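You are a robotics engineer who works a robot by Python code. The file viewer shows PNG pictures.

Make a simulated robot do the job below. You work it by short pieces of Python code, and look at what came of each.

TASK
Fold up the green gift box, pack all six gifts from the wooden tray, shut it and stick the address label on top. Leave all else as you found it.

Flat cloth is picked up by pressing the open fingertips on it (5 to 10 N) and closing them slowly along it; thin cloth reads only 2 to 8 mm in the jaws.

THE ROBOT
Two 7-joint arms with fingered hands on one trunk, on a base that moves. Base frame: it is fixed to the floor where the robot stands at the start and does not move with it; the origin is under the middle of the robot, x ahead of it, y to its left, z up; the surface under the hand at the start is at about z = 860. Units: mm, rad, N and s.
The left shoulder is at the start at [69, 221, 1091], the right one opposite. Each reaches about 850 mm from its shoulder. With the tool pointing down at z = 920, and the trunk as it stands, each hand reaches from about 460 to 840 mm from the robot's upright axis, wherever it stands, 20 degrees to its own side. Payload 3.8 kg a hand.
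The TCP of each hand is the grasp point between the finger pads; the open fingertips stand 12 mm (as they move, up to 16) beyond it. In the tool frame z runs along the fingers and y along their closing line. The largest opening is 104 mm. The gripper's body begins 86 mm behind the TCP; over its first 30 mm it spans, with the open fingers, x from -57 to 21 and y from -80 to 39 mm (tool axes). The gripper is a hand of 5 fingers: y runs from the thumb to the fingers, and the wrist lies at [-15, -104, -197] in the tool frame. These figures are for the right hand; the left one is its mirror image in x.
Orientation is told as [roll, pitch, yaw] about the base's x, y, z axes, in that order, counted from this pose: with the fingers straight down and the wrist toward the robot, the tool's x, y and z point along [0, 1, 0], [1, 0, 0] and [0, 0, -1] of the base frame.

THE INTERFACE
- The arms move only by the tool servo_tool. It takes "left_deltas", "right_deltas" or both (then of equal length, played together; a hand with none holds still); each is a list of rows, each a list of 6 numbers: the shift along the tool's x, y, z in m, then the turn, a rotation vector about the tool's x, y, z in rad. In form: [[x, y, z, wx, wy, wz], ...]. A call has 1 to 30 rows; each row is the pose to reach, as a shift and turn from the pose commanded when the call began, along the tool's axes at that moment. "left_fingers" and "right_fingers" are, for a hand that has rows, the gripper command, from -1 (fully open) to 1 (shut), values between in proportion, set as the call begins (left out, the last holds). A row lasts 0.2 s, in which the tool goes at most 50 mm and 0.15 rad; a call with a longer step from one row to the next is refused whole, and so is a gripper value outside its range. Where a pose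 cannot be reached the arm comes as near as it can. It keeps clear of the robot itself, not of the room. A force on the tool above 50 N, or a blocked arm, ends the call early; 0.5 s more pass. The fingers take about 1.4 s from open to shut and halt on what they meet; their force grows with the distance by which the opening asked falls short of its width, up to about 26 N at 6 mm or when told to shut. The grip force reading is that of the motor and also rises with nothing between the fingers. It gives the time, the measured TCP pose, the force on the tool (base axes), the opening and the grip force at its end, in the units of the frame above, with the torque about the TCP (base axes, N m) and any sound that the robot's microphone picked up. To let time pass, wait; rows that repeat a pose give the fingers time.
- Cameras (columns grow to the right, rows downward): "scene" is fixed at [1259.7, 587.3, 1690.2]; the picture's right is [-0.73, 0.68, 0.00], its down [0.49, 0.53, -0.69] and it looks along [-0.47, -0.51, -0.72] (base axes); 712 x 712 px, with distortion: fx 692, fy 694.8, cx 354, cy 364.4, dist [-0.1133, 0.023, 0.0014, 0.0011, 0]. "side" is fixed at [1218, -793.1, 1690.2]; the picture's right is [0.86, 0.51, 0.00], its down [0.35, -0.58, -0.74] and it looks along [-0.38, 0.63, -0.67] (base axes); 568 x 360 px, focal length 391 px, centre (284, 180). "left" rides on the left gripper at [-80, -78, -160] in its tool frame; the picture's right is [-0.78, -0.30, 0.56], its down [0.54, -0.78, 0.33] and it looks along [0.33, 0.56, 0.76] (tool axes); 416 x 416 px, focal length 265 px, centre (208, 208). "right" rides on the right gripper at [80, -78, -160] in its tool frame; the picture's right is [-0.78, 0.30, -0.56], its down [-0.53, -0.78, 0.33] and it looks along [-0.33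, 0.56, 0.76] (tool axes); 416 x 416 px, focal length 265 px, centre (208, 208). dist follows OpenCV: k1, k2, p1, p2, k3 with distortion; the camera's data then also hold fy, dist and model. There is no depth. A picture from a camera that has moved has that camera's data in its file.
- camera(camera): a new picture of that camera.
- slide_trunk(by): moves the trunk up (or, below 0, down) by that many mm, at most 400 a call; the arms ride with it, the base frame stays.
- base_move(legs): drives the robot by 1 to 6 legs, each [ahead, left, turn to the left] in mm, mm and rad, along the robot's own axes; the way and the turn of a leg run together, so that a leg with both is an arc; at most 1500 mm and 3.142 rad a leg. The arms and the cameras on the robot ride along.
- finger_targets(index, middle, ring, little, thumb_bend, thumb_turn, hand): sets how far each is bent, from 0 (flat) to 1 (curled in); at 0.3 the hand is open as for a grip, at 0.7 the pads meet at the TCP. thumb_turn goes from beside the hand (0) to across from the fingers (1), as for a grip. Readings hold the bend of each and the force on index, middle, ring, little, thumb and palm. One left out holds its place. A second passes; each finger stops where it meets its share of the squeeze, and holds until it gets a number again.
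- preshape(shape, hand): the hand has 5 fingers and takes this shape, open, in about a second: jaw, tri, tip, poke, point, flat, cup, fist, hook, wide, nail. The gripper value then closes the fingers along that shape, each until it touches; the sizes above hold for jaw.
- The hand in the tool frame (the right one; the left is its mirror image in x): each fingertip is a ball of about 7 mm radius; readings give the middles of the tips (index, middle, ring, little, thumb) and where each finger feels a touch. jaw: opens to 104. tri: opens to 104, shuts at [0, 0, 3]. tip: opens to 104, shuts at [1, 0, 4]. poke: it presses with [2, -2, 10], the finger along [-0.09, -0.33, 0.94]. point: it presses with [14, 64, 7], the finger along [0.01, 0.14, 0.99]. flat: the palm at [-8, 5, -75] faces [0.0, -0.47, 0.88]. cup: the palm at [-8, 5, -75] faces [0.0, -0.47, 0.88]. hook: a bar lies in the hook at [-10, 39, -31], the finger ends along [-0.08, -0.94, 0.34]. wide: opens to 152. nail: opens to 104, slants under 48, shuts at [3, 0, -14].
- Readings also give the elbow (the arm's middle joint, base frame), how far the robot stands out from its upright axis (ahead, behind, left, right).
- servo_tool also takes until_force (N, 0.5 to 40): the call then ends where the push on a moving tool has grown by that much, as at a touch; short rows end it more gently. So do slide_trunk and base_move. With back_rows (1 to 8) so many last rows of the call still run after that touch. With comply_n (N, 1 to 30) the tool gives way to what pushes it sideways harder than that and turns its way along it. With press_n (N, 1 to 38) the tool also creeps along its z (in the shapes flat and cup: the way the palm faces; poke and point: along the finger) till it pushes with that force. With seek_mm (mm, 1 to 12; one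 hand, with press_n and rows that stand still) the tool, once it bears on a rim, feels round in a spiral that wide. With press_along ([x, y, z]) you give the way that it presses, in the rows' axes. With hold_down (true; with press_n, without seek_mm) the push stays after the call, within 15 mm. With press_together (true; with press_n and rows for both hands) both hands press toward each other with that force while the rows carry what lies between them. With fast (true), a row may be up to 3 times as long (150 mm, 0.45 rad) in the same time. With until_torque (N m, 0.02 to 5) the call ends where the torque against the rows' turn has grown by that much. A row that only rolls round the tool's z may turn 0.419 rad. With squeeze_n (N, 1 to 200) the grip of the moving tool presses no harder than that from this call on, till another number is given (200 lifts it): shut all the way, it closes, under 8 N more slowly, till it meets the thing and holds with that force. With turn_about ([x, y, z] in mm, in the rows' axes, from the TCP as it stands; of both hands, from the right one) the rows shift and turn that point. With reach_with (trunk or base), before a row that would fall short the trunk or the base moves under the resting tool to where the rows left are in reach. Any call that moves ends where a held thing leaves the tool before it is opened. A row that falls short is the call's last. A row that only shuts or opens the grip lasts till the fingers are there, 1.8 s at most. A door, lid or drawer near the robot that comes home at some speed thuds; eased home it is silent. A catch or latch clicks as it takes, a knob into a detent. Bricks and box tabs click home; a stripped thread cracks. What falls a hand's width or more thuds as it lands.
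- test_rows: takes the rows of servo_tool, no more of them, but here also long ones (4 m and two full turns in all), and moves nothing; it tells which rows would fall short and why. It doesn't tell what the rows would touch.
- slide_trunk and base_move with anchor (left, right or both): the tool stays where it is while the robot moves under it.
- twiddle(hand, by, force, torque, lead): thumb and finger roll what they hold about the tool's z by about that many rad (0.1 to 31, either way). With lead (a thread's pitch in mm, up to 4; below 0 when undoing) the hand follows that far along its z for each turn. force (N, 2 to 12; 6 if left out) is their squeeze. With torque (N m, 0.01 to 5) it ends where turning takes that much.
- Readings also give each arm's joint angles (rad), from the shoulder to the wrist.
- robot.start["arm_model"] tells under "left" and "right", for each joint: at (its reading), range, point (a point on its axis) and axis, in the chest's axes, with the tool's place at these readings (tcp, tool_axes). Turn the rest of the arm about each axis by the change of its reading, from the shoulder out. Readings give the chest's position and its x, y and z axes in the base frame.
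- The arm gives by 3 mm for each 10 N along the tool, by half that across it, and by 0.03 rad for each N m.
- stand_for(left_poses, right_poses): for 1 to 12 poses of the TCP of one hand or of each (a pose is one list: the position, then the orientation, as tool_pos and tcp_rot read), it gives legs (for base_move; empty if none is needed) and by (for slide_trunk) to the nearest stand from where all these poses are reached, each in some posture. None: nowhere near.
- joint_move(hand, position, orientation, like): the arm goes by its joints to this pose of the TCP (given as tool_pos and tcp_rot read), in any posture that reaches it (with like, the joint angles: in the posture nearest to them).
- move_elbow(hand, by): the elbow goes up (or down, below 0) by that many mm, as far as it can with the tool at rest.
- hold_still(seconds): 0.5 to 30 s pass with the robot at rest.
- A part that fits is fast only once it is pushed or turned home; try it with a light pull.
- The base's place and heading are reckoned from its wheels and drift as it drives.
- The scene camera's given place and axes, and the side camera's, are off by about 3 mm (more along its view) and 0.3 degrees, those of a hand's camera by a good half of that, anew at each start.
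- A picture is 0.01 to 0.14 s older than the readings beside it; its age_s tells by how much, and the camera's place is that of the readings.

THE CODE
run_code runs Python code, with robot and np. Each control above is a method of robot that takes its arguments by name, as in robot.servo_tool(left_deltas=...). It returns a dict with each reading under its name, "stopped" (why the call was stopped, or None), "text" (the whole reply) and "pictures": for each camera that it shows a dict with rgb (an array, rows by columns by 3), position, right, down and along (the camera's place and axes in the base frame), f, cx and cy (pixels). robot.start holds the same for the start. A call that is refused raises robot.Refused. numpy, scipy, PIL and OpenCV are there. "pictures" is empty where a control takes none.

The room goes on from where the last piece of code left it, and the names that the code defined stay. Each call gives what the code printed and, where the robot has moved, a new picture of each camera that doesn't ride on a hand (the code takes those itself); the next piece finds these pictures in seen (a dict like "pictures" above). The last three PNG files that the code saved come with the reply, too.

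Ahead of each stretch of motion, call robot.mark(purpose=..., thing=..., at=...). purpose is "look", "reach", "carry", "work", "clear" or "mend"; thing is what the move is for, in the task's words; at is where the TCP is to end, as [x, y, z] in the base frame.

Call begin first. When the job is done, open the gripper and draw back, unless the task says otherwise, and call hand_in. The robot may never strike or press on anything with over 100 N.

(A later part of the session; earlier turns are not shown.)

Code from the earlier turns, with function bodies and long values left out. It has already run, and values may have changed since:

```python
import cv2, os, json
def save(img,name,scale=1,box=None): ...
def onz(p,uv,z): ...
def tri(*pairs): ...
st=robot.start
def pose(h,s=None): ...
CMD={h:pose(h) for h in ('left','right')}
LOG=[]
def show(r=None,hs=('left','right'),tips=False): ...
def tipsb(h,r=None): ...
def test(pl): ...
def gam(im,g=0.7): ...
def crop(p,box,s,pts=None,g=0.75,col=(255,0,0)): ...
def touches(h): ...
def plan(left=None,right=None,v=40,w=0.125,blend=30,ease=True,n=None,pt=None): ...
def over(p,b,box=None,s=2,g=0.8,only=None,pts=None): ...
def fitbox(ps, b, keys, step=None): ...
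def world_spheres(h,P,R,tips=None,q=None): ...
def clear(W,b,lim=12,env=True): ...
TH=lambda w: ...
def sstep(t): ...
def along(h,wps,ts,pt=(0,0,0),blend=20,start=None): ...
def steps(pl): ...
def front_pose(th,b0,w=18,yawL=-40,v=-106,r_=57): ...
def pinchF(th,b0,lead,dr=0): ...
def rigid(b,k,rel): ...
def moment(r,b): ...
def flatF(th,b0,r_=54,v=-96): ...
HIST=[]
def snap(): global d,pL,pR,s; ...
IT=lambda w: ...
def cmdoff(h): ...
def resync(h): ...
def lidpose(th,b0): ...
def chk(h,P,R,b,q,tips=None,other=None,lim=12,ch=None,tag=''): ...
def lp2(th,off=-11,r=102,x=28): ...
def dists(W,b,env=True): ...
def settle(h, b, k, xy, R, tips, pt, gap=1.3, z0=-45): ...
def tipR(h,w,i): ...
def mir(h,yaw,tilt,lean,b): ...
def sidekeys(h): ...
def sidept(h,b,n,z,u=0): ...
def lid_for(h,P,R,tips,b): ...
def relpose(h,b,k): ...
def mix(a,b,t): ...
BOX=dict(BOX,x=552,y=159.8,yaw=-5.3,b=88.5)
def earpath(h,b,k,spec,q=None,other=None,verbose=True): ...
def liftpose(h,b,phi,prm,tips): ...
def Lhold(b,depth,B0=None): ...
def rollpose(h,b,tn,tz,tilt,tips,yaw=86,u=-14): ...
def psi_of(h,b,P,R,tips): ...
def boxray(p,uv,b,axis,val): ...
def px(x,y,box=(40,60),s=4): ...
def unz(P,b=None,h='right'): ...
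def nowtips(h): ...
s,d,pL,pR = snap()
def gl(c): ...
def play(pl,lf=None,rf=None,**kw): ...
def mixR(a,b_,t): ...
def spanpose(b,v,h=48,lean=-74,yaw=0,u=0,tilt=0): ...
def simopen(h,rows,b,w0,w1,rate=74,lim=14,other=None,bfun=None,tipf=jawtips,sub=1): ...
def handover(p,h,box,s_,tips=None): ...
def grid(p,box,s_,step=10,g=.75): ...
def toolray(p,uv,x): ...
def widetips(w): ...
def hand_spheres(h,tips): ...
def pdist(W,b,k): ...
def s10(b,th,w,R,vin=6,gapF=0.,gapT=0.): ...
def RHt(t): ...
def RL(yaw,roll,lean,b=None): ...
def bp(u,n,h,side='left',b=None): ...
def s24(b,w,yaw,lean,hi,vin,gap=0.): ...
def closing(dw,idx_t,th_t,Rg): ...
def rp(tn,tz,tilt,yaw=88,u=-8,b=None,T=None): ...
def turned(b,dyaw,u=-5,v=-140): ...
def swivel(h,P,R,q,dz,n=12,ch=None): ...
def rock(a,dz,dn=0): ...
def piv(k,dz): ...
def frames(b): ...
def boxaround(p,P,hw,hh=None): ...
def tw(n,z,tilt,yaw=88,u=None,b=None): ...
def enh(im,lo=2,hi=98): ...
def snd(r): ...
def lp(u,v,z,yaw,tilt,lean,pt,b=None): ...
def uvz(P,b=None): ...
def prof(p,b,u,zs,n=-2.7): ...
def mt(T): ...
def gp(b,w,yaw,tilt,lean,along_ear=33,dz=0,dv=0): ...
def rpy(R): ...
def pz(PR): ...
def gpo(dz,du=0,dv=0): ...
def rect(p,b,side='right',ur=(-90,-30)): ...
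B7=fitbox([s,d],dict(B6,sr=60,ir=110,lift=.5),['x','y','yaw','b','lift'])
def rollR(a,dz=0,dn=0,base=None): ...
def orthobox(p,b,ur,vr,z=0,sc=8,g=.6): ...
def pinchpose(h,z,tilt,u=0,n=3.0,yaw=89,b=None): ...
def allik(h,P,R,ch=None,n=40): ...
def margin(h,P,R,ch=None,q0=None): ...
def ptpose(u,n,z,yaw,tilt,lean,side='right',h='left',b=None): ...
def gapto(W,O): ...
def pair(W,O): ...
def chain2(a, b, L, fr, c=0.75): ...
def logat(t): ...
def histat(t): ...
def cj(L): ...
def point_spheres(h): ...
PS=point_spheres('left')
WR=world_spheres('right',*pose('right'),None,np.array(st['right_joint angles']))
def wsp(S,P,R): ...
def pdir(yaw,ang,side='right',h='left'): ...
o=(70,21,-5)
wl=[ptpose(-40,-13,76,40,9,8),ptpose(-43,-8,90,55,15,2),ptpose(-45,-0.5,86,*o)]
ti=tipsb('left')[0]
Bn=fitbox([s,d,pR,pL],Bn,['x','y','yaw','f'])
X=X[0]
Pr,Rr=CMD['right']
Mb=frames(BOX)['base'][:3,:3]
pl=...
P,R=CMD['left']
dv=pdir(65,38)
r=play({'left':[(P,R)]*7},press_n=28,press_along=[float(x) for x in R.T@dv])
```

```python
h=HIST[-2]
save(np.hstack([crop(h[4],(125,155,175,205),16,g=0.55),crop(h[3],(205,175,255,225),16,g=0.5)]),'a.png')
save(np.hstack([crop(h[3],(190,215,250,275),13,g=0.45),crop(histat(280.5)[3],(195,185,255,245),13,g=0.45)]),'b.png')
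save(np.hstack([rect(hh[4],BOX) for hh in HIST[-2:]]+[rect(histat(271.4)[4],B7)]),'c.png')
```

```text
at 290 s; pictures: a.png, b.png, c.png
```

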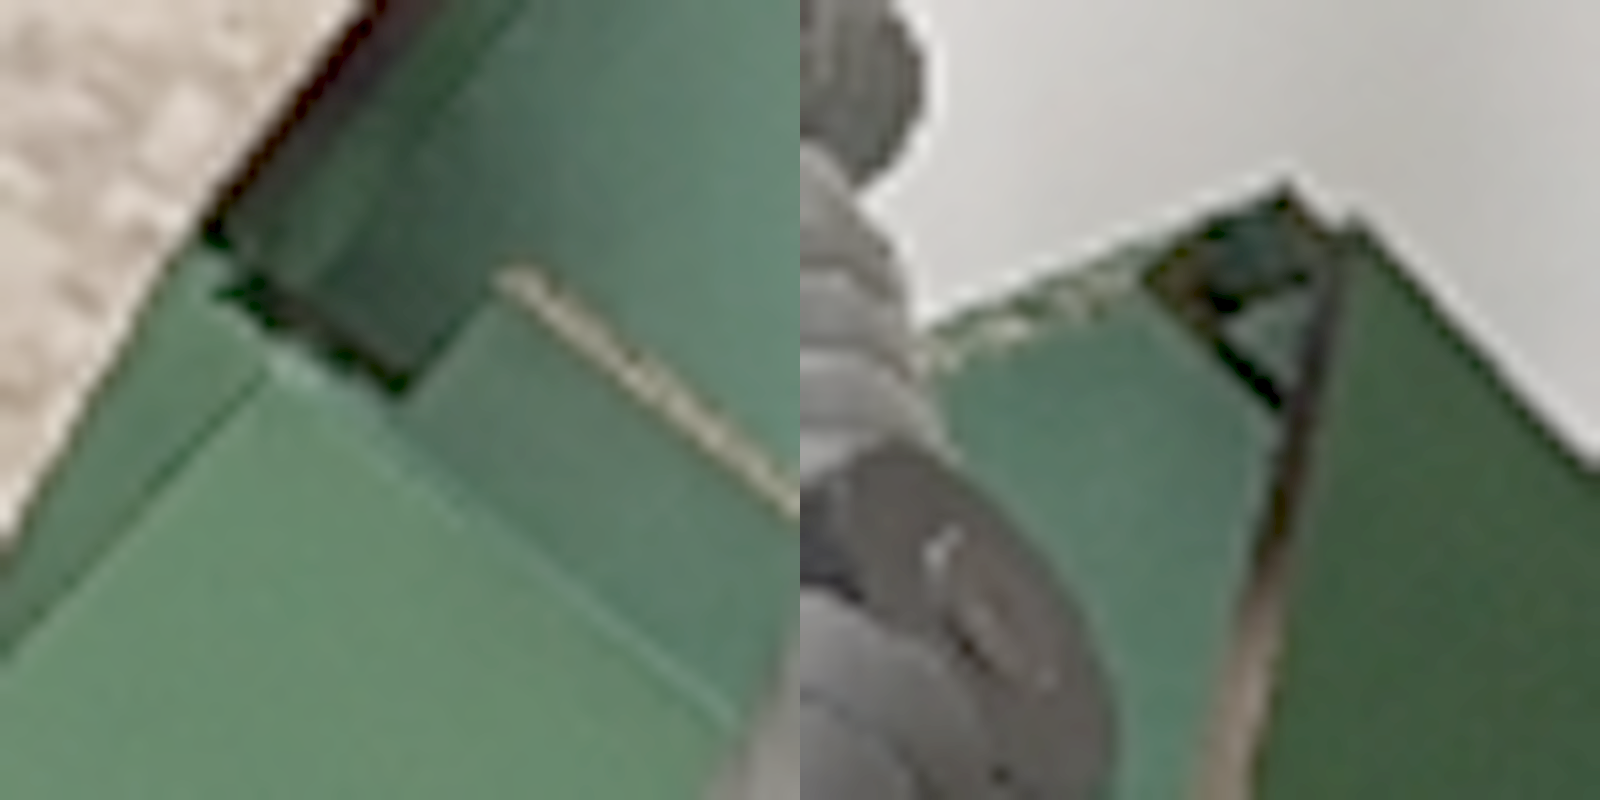

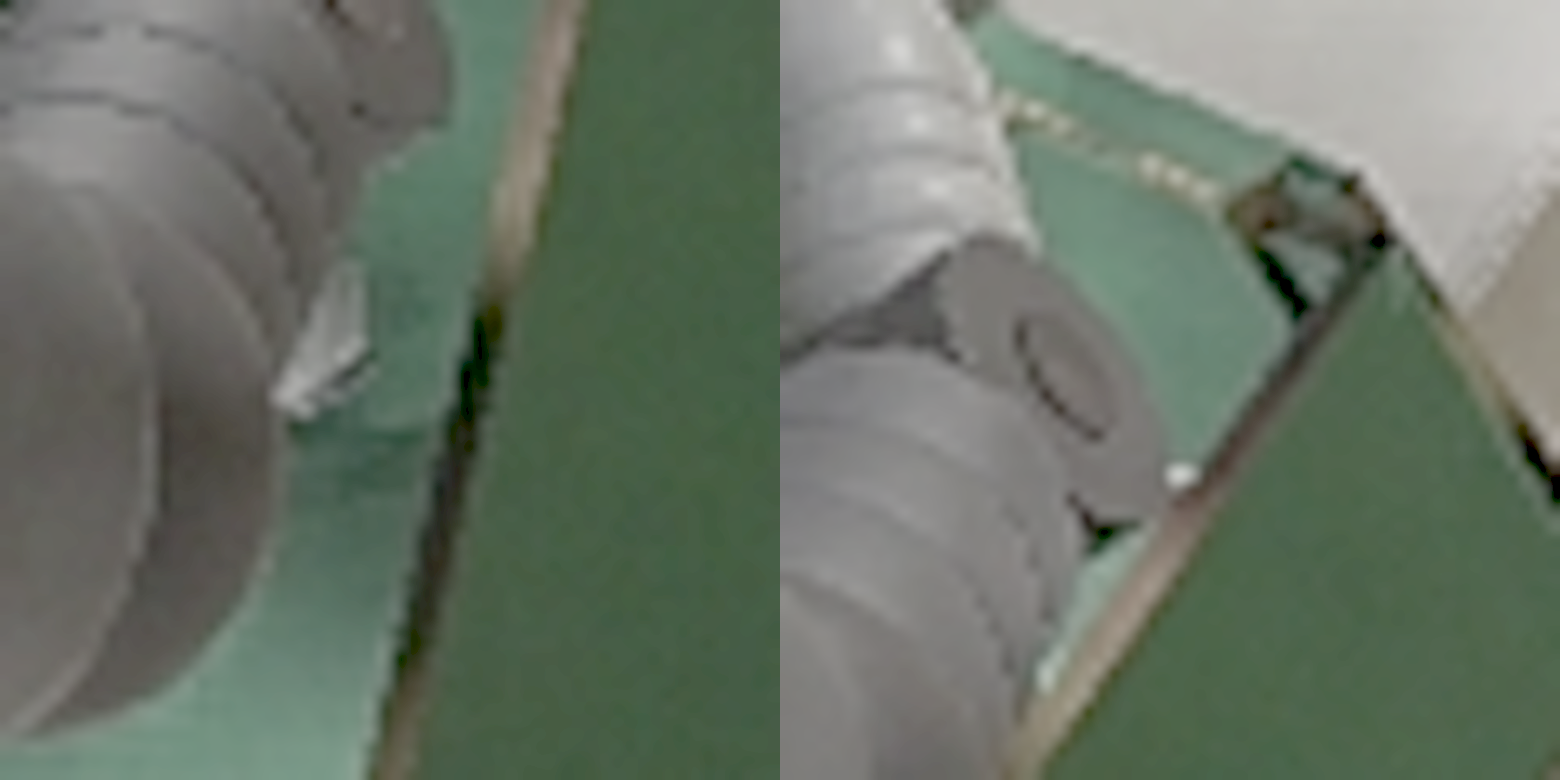

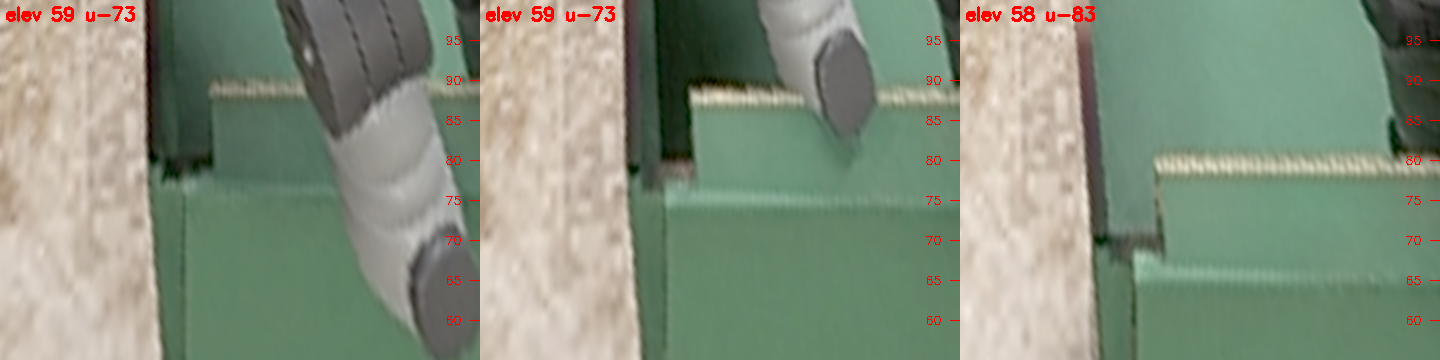

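```python
h=HIST[-2];o_=.5
A=tri((h[4],(125+272/16-o_,155+368/16-o_)),(h[3],(205+(1288-800)/16-o_,175+188/16-o_)));B_=tri((h[4],(125+520/16-o_,155+262/16-o_)),(h[3],(205+(1140-800)/16-o_,175+292/16-o_)))
print(A,B_,unz(A[0],BOX),unz(B_[0],BOX))
h=histat(280.5)
A=tri((h[4],(130+48/8-o_,150+305/8-o_)),(h[3],(195+(1357-780)/13-o_,185+175/13-o_)));B_=tri((h[4],(130+168/8-o_,150+247/8-o_)),(h[3],(195+(1222-780)/13-o_,185+212/13-o_)))
print(A,B_,unz(A[0],B7),unz(B_[0],B7))
print(robot.start['text'][:1500])
```

```text
(array([462.1,  37.1, 933.3]), [1.8, 1.8]) (array([467.2,  43.9, 936.9]), [1.6, 1.6]) [[-68.2  -0.5  70.3]] [[-63.7   6.7  73.9]]
(array([463.3,  25.8, 934.9]), [1.2, 1.2]) (array([467.9,  32.7, 938.1]), [0.9, 0.9]) [[-69.4  -2.6  66. ]] [[-64.8   4.2  69.4]]
t: 0.0
left_tool_pos: [431.1, 412.4, 1084.7]
left_tcp_rot: [-0.001, 0.001, 0.001]
left_ft_force: [0.7, -1.2, -0.3]
left_ft_torque: [0.0, 0.02, 0.0]
left_grip_width: 103.6
left_grip_force: 0.0
left_shape: jaw
left_bend: [0.3, 0.3, 0.3, 0.3, 0.3, 0.97]
left_finger forces: [0.1, 0.1, 0.0, 0.0, 0.1, 0.0]
left_fingertips: [[-5.6, 57.7, 3.6], [11.2, 58.9, 4.0], [28.5, 60.4, -0.3], [42.4, 57.3, -19.3], [-0.3, -59.2, 1.4]]
left_joint angles: [0.522, 1.335, 0.452, 2.019, 1.415, -1.766, 0.342]
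left_elbow: [112.0, 507.6, 1047.6]
right_tool_pos: [523.6, -63.9, 1060.7]
right_tcp_rot: [0.0, 0.0, 0.002]
right_ft_force: [-0.2, -0.1, -0.6]
right_ft_torque: [0.03, -0.02, 0.02]
right_grip_width: 103.8
right_grip_force: 0.1
right_shape: jaw
right_bend: [0.3, 0.3, 0.3, 0.3, 0.3, 0.97]
right_finger forces: [0.0, 0.0, 0.0, 0.1, 0.0, 0.0]
right_fingertips: [[5.6, 57.5, 3.0], [-11.0, 58.7, 4.3], [-28.2, 58.8, 0.0], [-42.5, 56.6, -18.5], [-0.3, -59.2, 1.5]]
right_joint angles: [1.796, 0.579, -1.094, 1.887, -2.042, 1.805, -2.019]
right_elbow: [326.3, -358.8, 1109.8]
trunk travel left (down, up): [-175.0, 281.0]
robot x, y, heading: [5.4, 0.5, -0.003]
stands out: [600.0, 316.0, 577.0, 431.0]
chest position: [29.9, 0.1, 1098.8]
chest axes: [[0.9785, 0.0, -0.2062], [0.0, 1.0, -0.0001], [0.2062, 0.0001, 0.9785]]
at 290 s; pictures: none, as the robot has not moved
```

```python
BOX.update(fitbox([s,d,pR],BOX,['x','y','yaw']));BOX.update(sr=56,ir=124)
WR=world_spheres('right',*pose('right'),None,np.array(st['right_joint angles']))
Pl,Rl=pose('left')
for o in[(12,-15,0),(18,-15,3),(25,-14,5)]:
    wl=[(Pl+[2,-3,18],Rl),ptpose(-44,8,100,45,2,0),ptpose(-44,6,92,*o)]
    pl=plan(left=wl,v=20,w=.125,blend=8);print(o);test({'left':pl['left']+[ptpose(-44,6,62,*o)]})
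    W=wsp(PS,*ptpose(-44,6,78,*o));print(pair(W,WR),clear(W,BOX,8))
for P,R in pl['left']: W=wsp(PS,P,R);print(pair(W,WR)[:2],clear(W,BOX,8))
```

```text
{'x': 543.5, 'y': 169.8, 'yaw': -4.8} 6031
(12, -15, 0)
14 rows: every row is in reach
left fingertips at the last pose, as now bent (base frame): [[495.0, 39.0, 923.0], [443.0, 77.0, 998.0], [446.0, 92.0, 1004.0], [451.0, 103.0, 1008.0], [467.0, 43.0, 961.0]]
[(11, 'idx', 'palm'), (20, 'idx', 'idx')] idx-sr:-5 idx-ir:-3 idx-or:2 idx-fr:5
(18, -15, 3)
13 rows: every row is in reach
left fingertips at the last pose, as now bent (base frame): [[495.0, 38.0, 923.0], [449.0, 85.0, 997.0], [454.0, 100.0, 1002.0], [459.0, 111.0, 1005.0], [468.0, 47.0, 961.0]]
[(10, 'idx', 'palm'), (19, 'idx', 'idx')] idx-sr:-5 idx-ir:-3 idx-or:2 idx-fr:5
(25, -14, 5)
12 rows: every row is in reach
left fingertips at the last pose, as now bent (base frame): [[494.0, 37.0, 923.0], [455.0, 92.0, 995.0], [461.0, 107.0, 999.0], [468.0, 117.0, 1002.0], [469.0, 51.0, 961.0]]
[(10, 'idx', 'palm'), (18, 'idx', 'idx')] idx-sr:-5 idx-ir:-3 idx-or:2 idx-fr:5
[(23, 'idx', 'idx'), (24, 'idx', 'palm')] thumb-front:1 idx-ir:2 mid-front:2 idx-sr:7
[(18, 'idx', 'palm'), (21, 'idx', 'idx')] idx-ir:2 idx-sr:4
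[(16, 'idx', 'palm'), (20, 'idx', 'idx')] idx-sr:8
[(15, 'idx', 'palm'), (20, 'idx', 'idx')] 
[(14, 'idx', 'palm'), (20, 'idx', 'idx')] 
[(14, 'idx', 'palm'), (21, 'idx', 'idx')] 
[(12, 'idx', 'palm'), (20, 'idx', 'idx')] 
[(11, 'idx', 'palm'), (20, 'idx', 'idx')] 
[(10, 'idx', 'palm'), (19, 'idx', 'idx')] 
[(10, 'idx', 'palm'), (19, 'idx', 'idx')] 
[(10, 'idx', 'palm'), (19, 'idx', 'idx')]
at 290 s; pictures: scene, side
```

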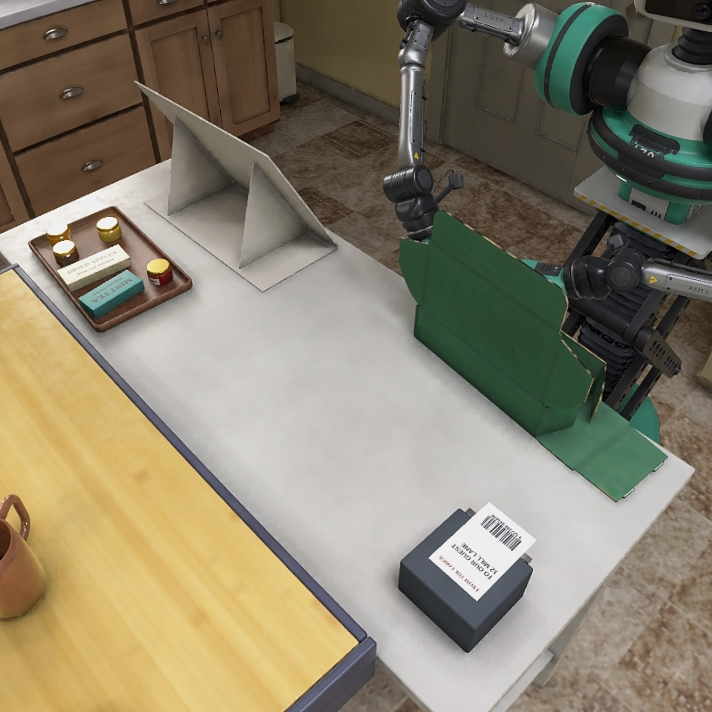

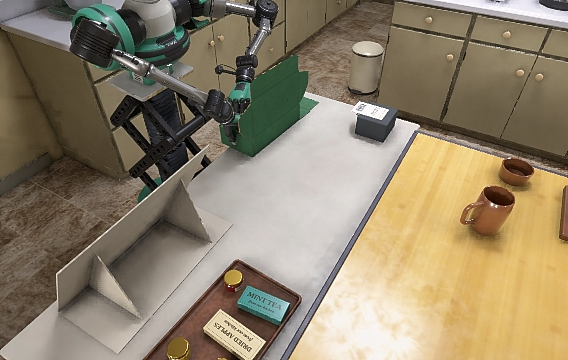

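```python
o=(8,-15,0);resync('left')
wl=[(Pl+[2,-3,20],Rl),ptpose(-46,8,101,45,2,0),ptpose(-46,6.5,91,*o)]
pl=plan(left=wl,v=20,w=.135,blend=8);test(pl)
robot.mark(purpose='mend',thing='top of the right inner side wall of the green gift box',at=wl[-1][0].round().tolist())
r=play(pl);show(r);print(unz(tipsb('left')[0],BOX),st['left_fingertips'][0])
snap()
ti=tipsb('left')[0];ap=np.array([sidept('right',BOX,5.7,73.9,u) for u in(-64,-55,-46,-37)])
save(np.hstack([crop(pR,(110,120,250,260),6,g=0.6,pts=np.vstack([ti,ap])),crop(pL,(160,130,300,270),6,g=0.6,pts=np.vstack([ti,ap]))]),'b.png')
```

```text
13 rows: every row is in reach
left fingertips at the last pose, as now bent (base frame): [[494.0, 39.0, 952.0], [439.0, 73.0, 1027.0], [441.0, 89.0, 1033.0], [445.0, 100.0, 1037.0], [465.0, 41.0, 990.0]]
t 292.7 stopped None | sound []
  left pos [429.8, 67.5, 968.1] rot [0.031, 0.273, -0.217] F [-0.2, -0.2, -0.2] w 0.3 ff [0.0, 0.1, 0.0, 0.1, 0.1, 0.0] q [ 1.54  0.24 -1.47  1.95  1.11 -1.67  1.43] elb [ 399.  413. 1150.]
  right pos [532.7, 31.3, 895.2] rot [-0.005, 0.053, 1.557] F [-2.9, 2.0, 15.1] w 13.5 ff [15.8, 4.8, 2.1, 0.1, 21.2, 0.0] q [-0.96  2.51  0.61  1.73 -0.43  0.62  1.78] elb [ 335. -226. 1287.]
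[[-47.9   5.9  87.6]] [-14.4, 61.8, 0.4]
at 293 s; pictures: scene, side, b.png
```

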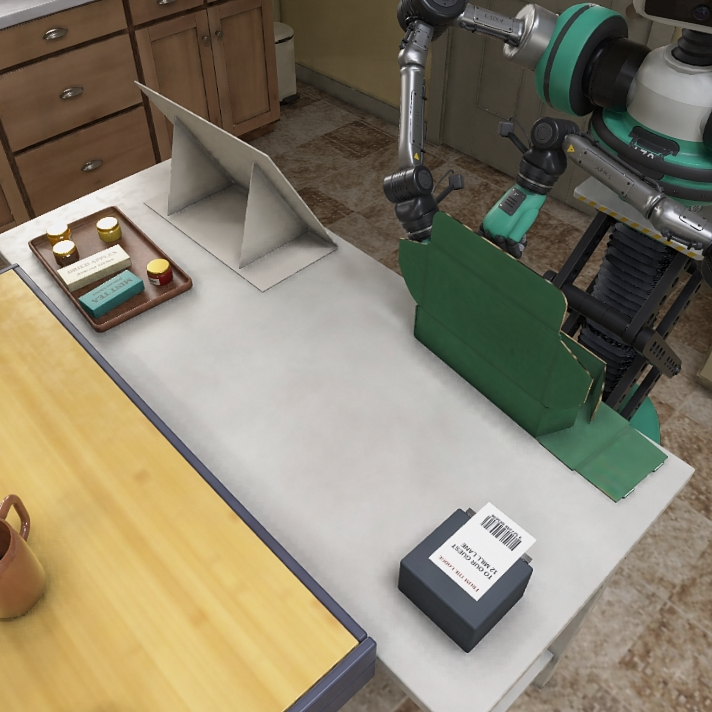

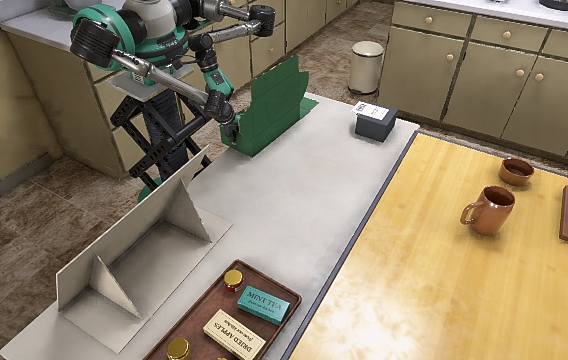

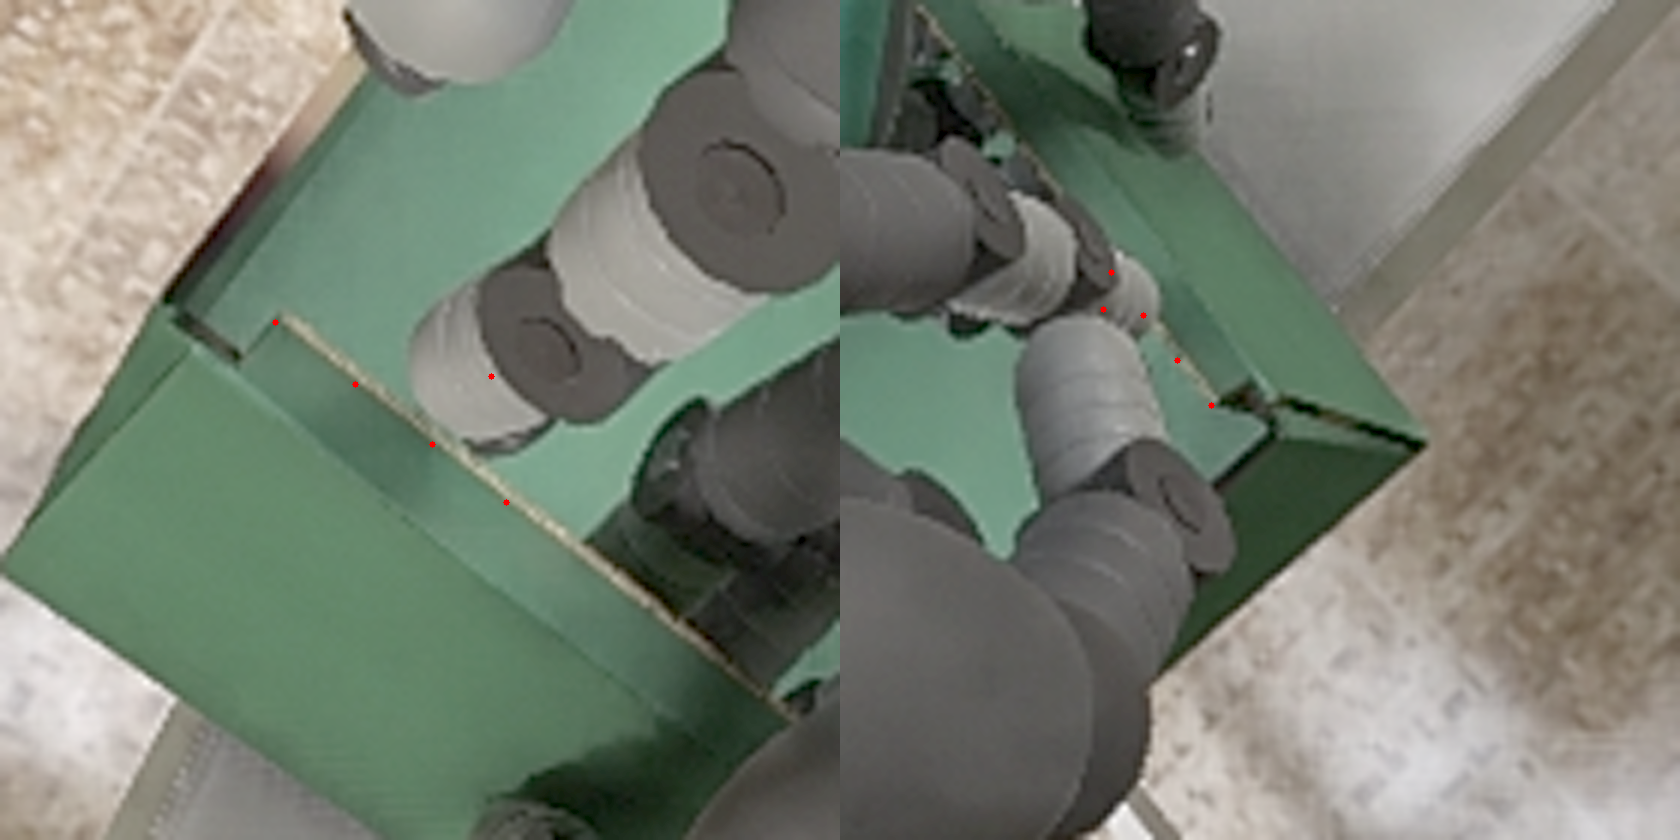

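```python
resync('left');P,R=CMD['left'];P=P+Mb@[0,-.7,0]
robot.mark(purpose='work',thing='top of the right inner side wall of the green gift box',at=(P+[0,0,-10]).round().tolist())
r=play({'left':[(P,R)]*9},press_n=34,press_along=[float(x) for x in R.T@np.array([0,0,-1.])])
print(snd(r));show(r);print(resync('left'),resync('right'));print(unz(tipsb('left')[0],BOX));touches('left')
snap()
save(np.hstack([crop(pR,(110,120,250,260),6,g=0.6),crop(pL,(160,130,300,270),6,g=0.6)]),'b.png')
print([k for k in r.keys() if not k.startswith(('left','right'))])
```

```text
['left_mean force: [-5.06, 3.07, 23.33]', 'right_mean force: [-0.03, -0.71, 12.5]', 'heard: click, click']
t 295.0 stopped None | sound [('heard', 'click, click')]
  left pos [428.3, 64.5, 954.7] rot [0.01, 0.204, -0.224] F [-8.0, 4.8, 33.0] w 96.1 ff [32.4, 0.0, 0.1, 0.0, 0.1, 0.0] q [ 1.52  0.26 -1.5   1.99  1.01 -1.62  1.46] elb [ 395.  417. 1146.]
  right pos [533.0, 29.4, 892.8] rot [-0.011, 0.058, 1.553] F [0.4, -3.5, 11.5] w 13.7 ff [13.9, 4.3, 2.0, 0.0, 22.2, 0.0] q [-0.96  2.51  0.61  1.72 -0.43  0.62  1.78] elb [ 334. -230. 1287.]
[  2.6   1.3 -17. ] [-0.9 -0.4 -6.9]
[[-48.3   2.6  79.1]]
touch raw [[-13.4, 67.5, 5.4], None, None, None, None]
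  finger 0 base [488.7  37.1 935.6] from tip (tool) [0.7 6.  5.4] d 8.1
['stopped', 'text', 't', 'trunk travel left (down, up)', 'robot x, y, heading', 'stands out', 'chest position', 'chest axes', 'heard', 'pictures']
at 295 s; pictures: scene, side, b.png
```

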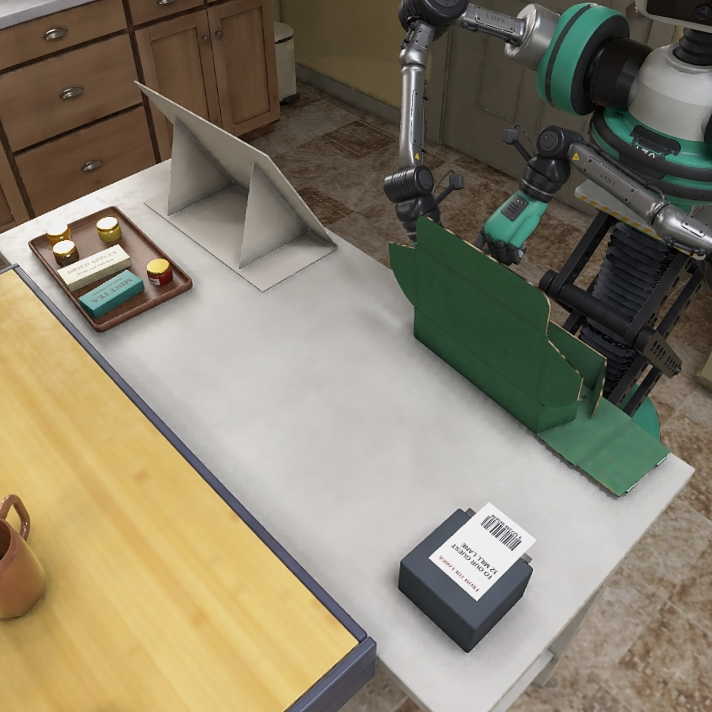

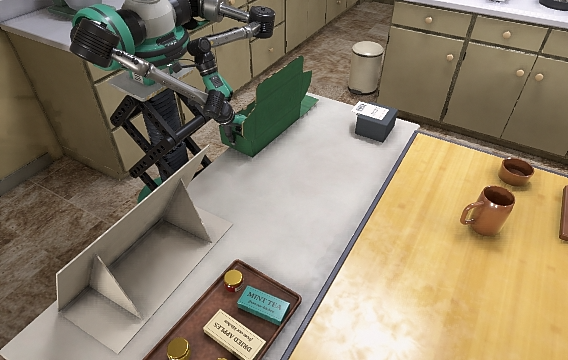

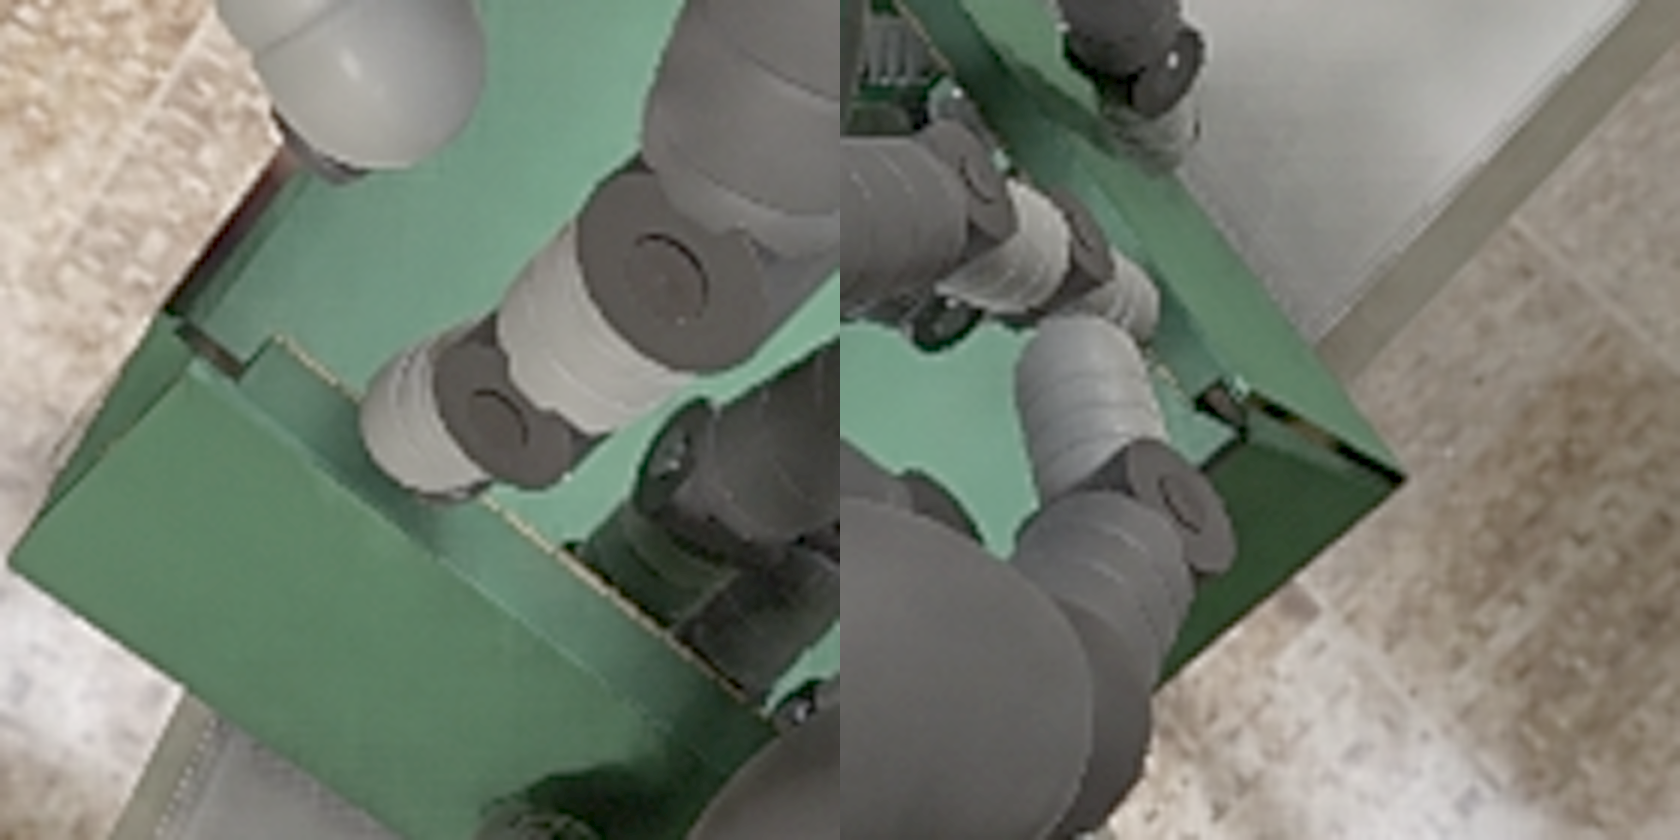

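```python
BOX.update(sr=88,ir=92,orr=90)
BOX.update(fitbox([s,d],dict(BOX,b=82),['x','y','yaw','b','lid']));BOX.update(fitbox([s,d,pR],BOX,['f','fl','bl']))
for L in LOG:
    if 't' in L and 186<L['t']<232 and 'right_tool_pos' in L: print(L['t'],L['right_tool_pos'],L['right_tcp_rot'],L['right_grip_width'],L['right_finger forces'],np.round(L['right_joint angles'],2).tolist(),L['stopped'] and L['stopped'][:60])
```

```text
{'x': 540.0, 'y': 167.9, 'yaw': -3.4, 'b': 81.8, 'lid': 3.8} 1735
{'f': 88.4, 'fl': 58.0, 'bl': 35.8} 6118
186.3 [532.6, 7.6, 924.2] [-0.021, -0.563, 1.435] 34.7 [0.4, 10.6, 0.7, 0.0, 0.0, 0.0] [-1.05, 2.21, 0.53, 1.7, 0.38, 0.8, 0.92] None
189.0 [532.6, 7.4, 923.9] [-0.019, -0.563, 1.433] 33.3 [2.7, 7.7, 1.0, 0.0, 0.0, 0.0] [-1.05, 2.21, 0.53, 1.7, 0.38, 0.8, 0.92] None
190.7 [532.5, 7.5, 923.9] [-0.019, -0.563, 1.435] 33.3 [3.2, 8.1, 0.0, 0.0, 0.0, 0.0] [-1.05, 2.21, 0.53, 1.7, 0.38, 0.8, 0.92] None
191.6 [532.7, 7.6, 924.0] [-0.021, -0.563, 1.435] 33.3 [1.9, 8.0, 1.5, 0.0, 0.1, 0.0] [-1.05, 2.21, 0.53, 1.7, 0.38, 0.8, 0.92] None
193.4 [532.5, 7.6, 924.0] [-0.021, -0.563, 1.435] 33.2 [2.0, 8.9, 0.2, 0.1, 0.1, 0.0] [-1.05, 2.21, 0.53, 1.7, 0.38, 0.8, 0.92] None
194.9 [533.1, 6.5, 927.8] [-0.025, -0.573, 1.437] 30.3 [1.3, 4.1, 0.1, 0.0, 0.1, 0.0] [-1.05, 2.2, 0.53, 1.7, 0.39, 0.81, 0.92] stopped in row 5 (left hand): the force on the tool changed 
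197.0 [532.3, 9.4, 928.6] [-0.025, -0.575, 1.439] 29.0 [0.7, 1.9, 0.0, 0.0, 0.1, 0.1] [-1.05, 2.2, 0.53, 1.7, 0.39, 0.81, 0.92] stopped in row 4 (left hand): the held thing left the tool; 
198.2 [533.6, 7.1, 928.0] [-0.025, -0.573, 1.44] 16.9 [0.8, 1.8, 0.0, 0.0, 2.3, 0.1] [-1.04, 2.2, 0.53, 1.7, 0.39, 0.81, 0.92] None
199.1 [532.7, 10.0, 935.5] [-0.024, -0.587, 1.443] 19.1 [0.0, 1.4, 0.0, 0.0, 11.4, 0.0] [-1.03, 2.2, 0.53, 1.71, 0.39, 0.82, 0.92] stopped in row 1 (left hand): the held thing left the tool; 
202.1 [533.2, 8.2, 933.0] [-0.024, -0.587, 1.443] 21.0 [0.6, 1.6, 0.0, 0.0, 1.5, 0.0] [-1.03, 2.2, 0.53, 1.71, 0.39, 0.82, 0.92] stopped in row 9 (right hand): the held thing left the tool;
203.4 [533.2, 8.2, 929.7] [-0.029, -0.608, 1.448] 18.9 [1.7, 2.4, 0.1, 0.1, 0.8, 0.0] [-1.04, 2.22, 0.5, 1.7, 0.45, 0.85, 0.86] stopped in row 4 (right hand): the held thing left the tool;
204.3 [533.1, 8.4, 933.3] [-0.032, -0.613, 1.448] 11.0 [5.1, 6.5, 0.1, 0.1, 5.5, 0.0] [-1.04, 2.22, 0.51, 1.7, 0.45, 0.86, 0.86] None
205.3 [534.1, 7.9, 933.8] [-0.032, -0.613, 1.448] 16.0 [0.0, 6.3, 0.0, 0.0, 0.1, 0.1] [-1.03, 2.22, 0.51, 1.7, 0.45, 0.85, 0.86] stopped in row 3 (right hand): the held thing left the tool;
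206.8 [535.1, 25.5, 939.5] [0.003, -0.608, 1.44] 28.7 [1.6, 0.3, 0.1, 0.0, 1.9, 0.0] [-1.03, 2.26, 0.52, 1.7, 0.47, 0.84, 0.9] None
208.3 [534.7, 24.7, 936.7] [0.001, -0.612, 1.44] 27.8 [2.1, 4.0, 0.1, 0.1, 2.4, 0.0] [-1.04, 2.26, 0.52, 1.7, 0.47, 0.85, 0.89] None
211.7 [534.7, 24.7, 936.4] [0.001, -0.612, 1.44] 27.8 [1.9, 3.6, 0.0, 0.0, 2.4, 0.0] [-1.04, 2.26, 0.52, 1.69, 0.47, 0.85, 0.89] None
213.2 [533.9, 25.1, 939.0] [0.001, -0.61, 1.44] 27.4 [1.0, 1.5, 0.0, 0.1, 2.0, 0.0] [-1.04, 2.26, 0.52, 1.7, 0.47, 0.84, 0.89] None
214.9 [534.6, 24.8, 938.3] [0.003, -0.609, 1.442] 27.6 [1.1, 1.2, 0.0, 0.0, 0.9, 0.0] [-1.04, 2.26, 0.52, 1.7, 0.47, 0.84, 0.89] None
216.1 [534.5, 24.8, 938.2] [0.003, -0.609, 1.442] 27.5 [1.5, 1.3, 0.0, 0.0, 1.0, 0.0] [-1.04, 2.26, 0.52, 1.7, 0.47, 0.84, 0.89] None
218.3 [533.8, 25.0, 939.0] [0.001, -0.609, 1.442] 27.4 [0.9, 1.0, 0.1, 0.0, 0.8, 0.0] [-1.04, 2.26, 0.52, 1.7, 0.47, 0.84, 0.89] None
219.7 [532.7, 36.8, 940.1] [0.0, -0.467, 1.516] 31.2 [0.1, 2.3, 0.1, 0.1, 0.1, 0.1] [-0.95, 2.38, 0.47, 1.7, 0.4, 0.8, 0.99] None
221.7 [530.4, 38.8, 927.7] [0.002, -0.264, 1.572] 32.1 [1.4, 0.7, 2.3, 0.0, 4.1, 0.0] [-0.89, 2.5, 0.44, 1.71, 0.26, 0.73, 1.15] stopped in row 6 (right hand): the force on the tool changed
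225.7 [530.6, 39.2, 928.0] [0.002, -0.263, 1.568] 31.7 [1.2, 1.0, 0.1, 0.0, 1.2, 0.1] [-0.88, 2.5, 0.44, 1.72, 0.26, 0.73, 1.16] None
227.6 [530.2, 39.1, 927.9] [0.002, -0.263, 1.568] 31.2 [1.4, 0.7, 0.0, 0.0, 0.8, 0.1] [-0.88, 2.5, 0.44, 1.72, 0.26, 0.73, 1.16] None
229.3 [530.0, 38.7, 928.0] [0.002, -0.263, 1.568] 31.2 [1.4, 0.8, 0.1, 0.0, 0.5, 0.0] [-0.89, 2.5, 0.44, 1.71, 0.26, 0.73, 1.15] None
230.6 [531.7, 43.2, 924.6] [0.0, -0.265, 1.568] 32.1 [1.3, 2.0, 0.5, 0.0, 1.4, 0.0] [-0.92, 2.48, 0.48, 1.71, 0.2, 0.72, 1.19] None
231.9 [530.8, 42.7, 921.7] [0.0, -0.265, 1.568] 31.0 [4.5, 1.1, 0.2, 0.0, 5.6, 0.0] [-0.92, 2.48, 0.48, 1.71, 0.21, 0.71, 1.19] None
at 295 s; pictures: none, as the robot has not moved
```

```python
ims=[]
for h in HIST:
    if 188<h[0]<226:
        a=cv2.resize(h[4]['rgb'],(300,300));b_=crop(h[2],(185,75,285,175),3,g=.7);im=np.ascontiguousarray(np.hstack([gam(a,.7),b_]));cv2.putText(im,str(h[0]),(5,25),0,.8,(255,0,0),2);ims.append(im)
while len(ims)%3: ims.append(np.zeros_like(ims[0]))
save(np.vstack([np.hstack(ims[i:i+3]) for i in range(0,len(ims),3)]),'a.png')
```

```text
at 295 s; pictures: none, as the robot has not moved
```

```python
for L in LOG:
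    if 't' in L and 128<L['t']<187 and 'right_tool_pos' in L: print(L['t'],'R',L['right_tool_pos'],L['right_tcp_rot'],L['right_grip_width'],L['right_finger forces'][:5],'| L',L['left_tool_pos'],L['left_tcp_rot'],L['left_grip_width'],L['left_finger forces'][:5],L['stopped'] and L['stopped'][:40])
ims=[]
for h in HIST:
    if 140<h[0]<188:
        a=cv2.resize(h[4]['rgb'],(280,280));b_=cv2.resize(h[3]['rgb'],(280,280));im=np.ascontiguousarray(gam(np.hstack([a,b_]),.7));cv2.putText(im,str(h[0]),(5,25),0,.8,(255,0,0),2);ims.append(im)
ims=ims[:15]
while len(ims)%3: ims.append(np.zeros_like(ims[0]))
save(np.vstack([np.hstack(ims[i:i+3]) for i in range(0,len(ims),3)]),'hist.png')
```

```text
128.4 R [662.1, -31.5, 895.2] [0.419, -0.421, 0.077] 2.6 [0.0, 0.1, 0.1, 0.1, 0.0] | L [616.1, 173.4, 1100.8] [-0.089, -0.37, -0.843] 12.4 [14.8, 13.0, 0.0, 0.0, 26.8] None
131.0 R [550.3, 5.6, 891.1] [0.375, -0.328, -0.135] 2.5 [0.7, 0.0, 0.0, 0.0, 0.0] | L [614.9, 172.3, 1100.3] [-0.088, -0.378, -0.842] 12.8 [15.7, 13.8, 0.0, 0.0, 28.1] None
134.2 R [544.8, -31.2, 894.2] [0.337, -0.397, 0.016] 2.8 [0.0, 0.1, 0.0, 0.1, 0.1] | L [614.9, 172.4, 1100.2] [-0.088, -0.38, -0.842] 12.8 [15.3, 14.0, 0.0, 0.0, 27.8] None
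140.3 R [491.8, -35.0, 899.0] [0.196, -0.483, 0.372] 3.6 [0.1, 0.1, 0.0, 0.0, 0.0] | L [614.9, 172.4, 1100.0] [-0.088, -0.38, -0.842] 12.8 [15.0, 14.0, 0.1, 0.0, 27.4] None
143.1 R [431.1, -85.3, 772.4] [-0.003, -0.823, 0.568] 95.0 [0.0, 0.0, 0.0, 0.1, 0.1] | L [665.6, 168.6, 1096.8] [-0.233, -0.214, -0.805] 12.6 [15.2, 12.7, 0.1, 0.0, 27.1] None
149.1 R [479.1, -86.8, 915.0] [-0.045, -0.714, 1.051] 95.0 [0.3, 0.8, 0.1, 0.0, 0.1] | L [666.1, 168.7, 1096.5] [-0.231, -0.214, -0.807] 12.5 [13.9, 14.6, 0.0, 0.0, 27.5] None
155.7 R [510.3, -35.9, 942.2] [-0.002, -0.663, 1.322] 97.3 [0.8, 0.0, 0.0, 0.0, 0.0] | L [640.2, 170.4, 1100.2] [-0.164, -0.292, -0.822] 12.5 [14.2, 14.9, 0.0, 0.0, 28.1] None
160.1 R [510.2, -35.6, 942.3] [-0.002, -0.663, 1.322] 53.4 [0.8, 0.0, 0.0, 0.0, 0.0] | L [640.5, 170.4, 1100.2] [-0.164, -0.292, -0.822] 12.5 [14.4, 14.8, 0.1, 0.0, 28.1] None
162.2 R [530.6, 11.5, 925.6] [-0.004, -0.535, 1.426] 51.0 [0.1, 4.8, 0.0, 0.0, 0.1] | L [616.8, 173.0, 1100.8] [-0.089, -0.373, -0.843] 12.5 [14.0, 16.1, 0.1, 0.0, 28.2] None
164.3 R [531.9, 14.5, 931.1] [-0.023, -0.209, 1.427] 53.1 [12.1, 28.4, 2.1, 0.0, 0.0] | L [614.3, 172.1, 1099.0] [-0.085, -0.368, -0.842] 12.4 [13.7, 16.8, 0.0, 0.1, 28.5] None
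166.0 R [528.1, 6.0, 928.1] [-0.007, -0.528, 1.429] 51.8 [0.1, 0.8, 0.1, 0.0, 0.4] | L [617.3, 172.9, 1100.2] [-0.094, -0.372, -0.842] 13.2 [14.7, 15.4, 0.0, 0.0, 28.8] None
167.2 R [528.0, 5.8, 928.4] [-0.007, -0.528, 1.429] 38.1 [0.1, 1.4, 0.2, 0.1, 1.5] | L [617.3, 172.8, 1100.3] [-0.092, -0.37, -0.844] 13.2 [14.9, 15.4, 0.1, 0.0, 28.9] None
168.6 R [530.1, 8.5, 927.7] [-0.027, -0.555, 1.444] 44.7 [0.1, 0.1, 6.8, 0.0, 0.0] | L [617.9, 172.6, 1100.9] [-0.093, -0.375, -0.843] 12.4 [14.7, 13.3, 0.0, 0.0, 27.7] stopped in row 5 (right hand): the held 
170.9 R [531.3, 9.1, 924.3] [-0.027, -0.564, 1.447] 43.2 [0.1, 7.5, 5.2, 0.0, 0.0] | L [674.9, 166.3, 1095.7] [-0.261, -0.185, -0.797] 11.7 [15.1, 12.2, 0.0, 0.0, 27.6] None
173.1 R [531.7, 8.2, 925.2] [-0.026, -0.563, 1.441] 43.0 [0.0, 9.0, 2.6, 0.0, 0.1] | L [710.1, 163.7, 1091.8] [-0.258, -0.186, -0.798] 62.4 [0.1, 0.0, 0.1, 0.0, 0.1] None
177.0 R [531.3, 8.5, 925.0] [-0.025, -0.564, 1.439] 44.0 [0.0, 8.5, 2.7, 0.0, 0.0] | L [711.0, 327.7, 897.1] [-0.48, -0.337, -0.305] 4.4 [0.1, 0.0, 0.0, 0.1, 0.0] None
180.3 R [532.4, 7.6, 924.3] [-0.023, -0.562, 1.436] 41.9 [0.0, 7.0, 3.9, 0.0, 0.1] | L [594.4, 268.7, 899.7] [-0.365, -0.29, 0.087] 3.2 [0.8, 0.0, 0.0, 0.0, 0.0] None
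183.2 R [532.3, 7.6, 924.1] [-0.021, -0.563, 1.435] 34.1 [2.2, 8.5, 0.7, 0.0, 0.1] | L [437.8, 355.9, 884.9] [-0.265, -0.435, -0.429] 2.4 [0.0, 0.0, 0.1, 0.1, 0.1] None
186.3 R [532.6, 7.6, 924.2] [-0.021, -0.563, 1.435] 34.7 [0.4, 10.6, 0.7, 0.0, 0.0] | L [524.3, 271.6, 904.8] [-0.178, -0.236, -0.675] 2.4 [0.2, 0.0, 0.0, 0.1, 0.4] None
at 295 s; pictures: hist.png
```

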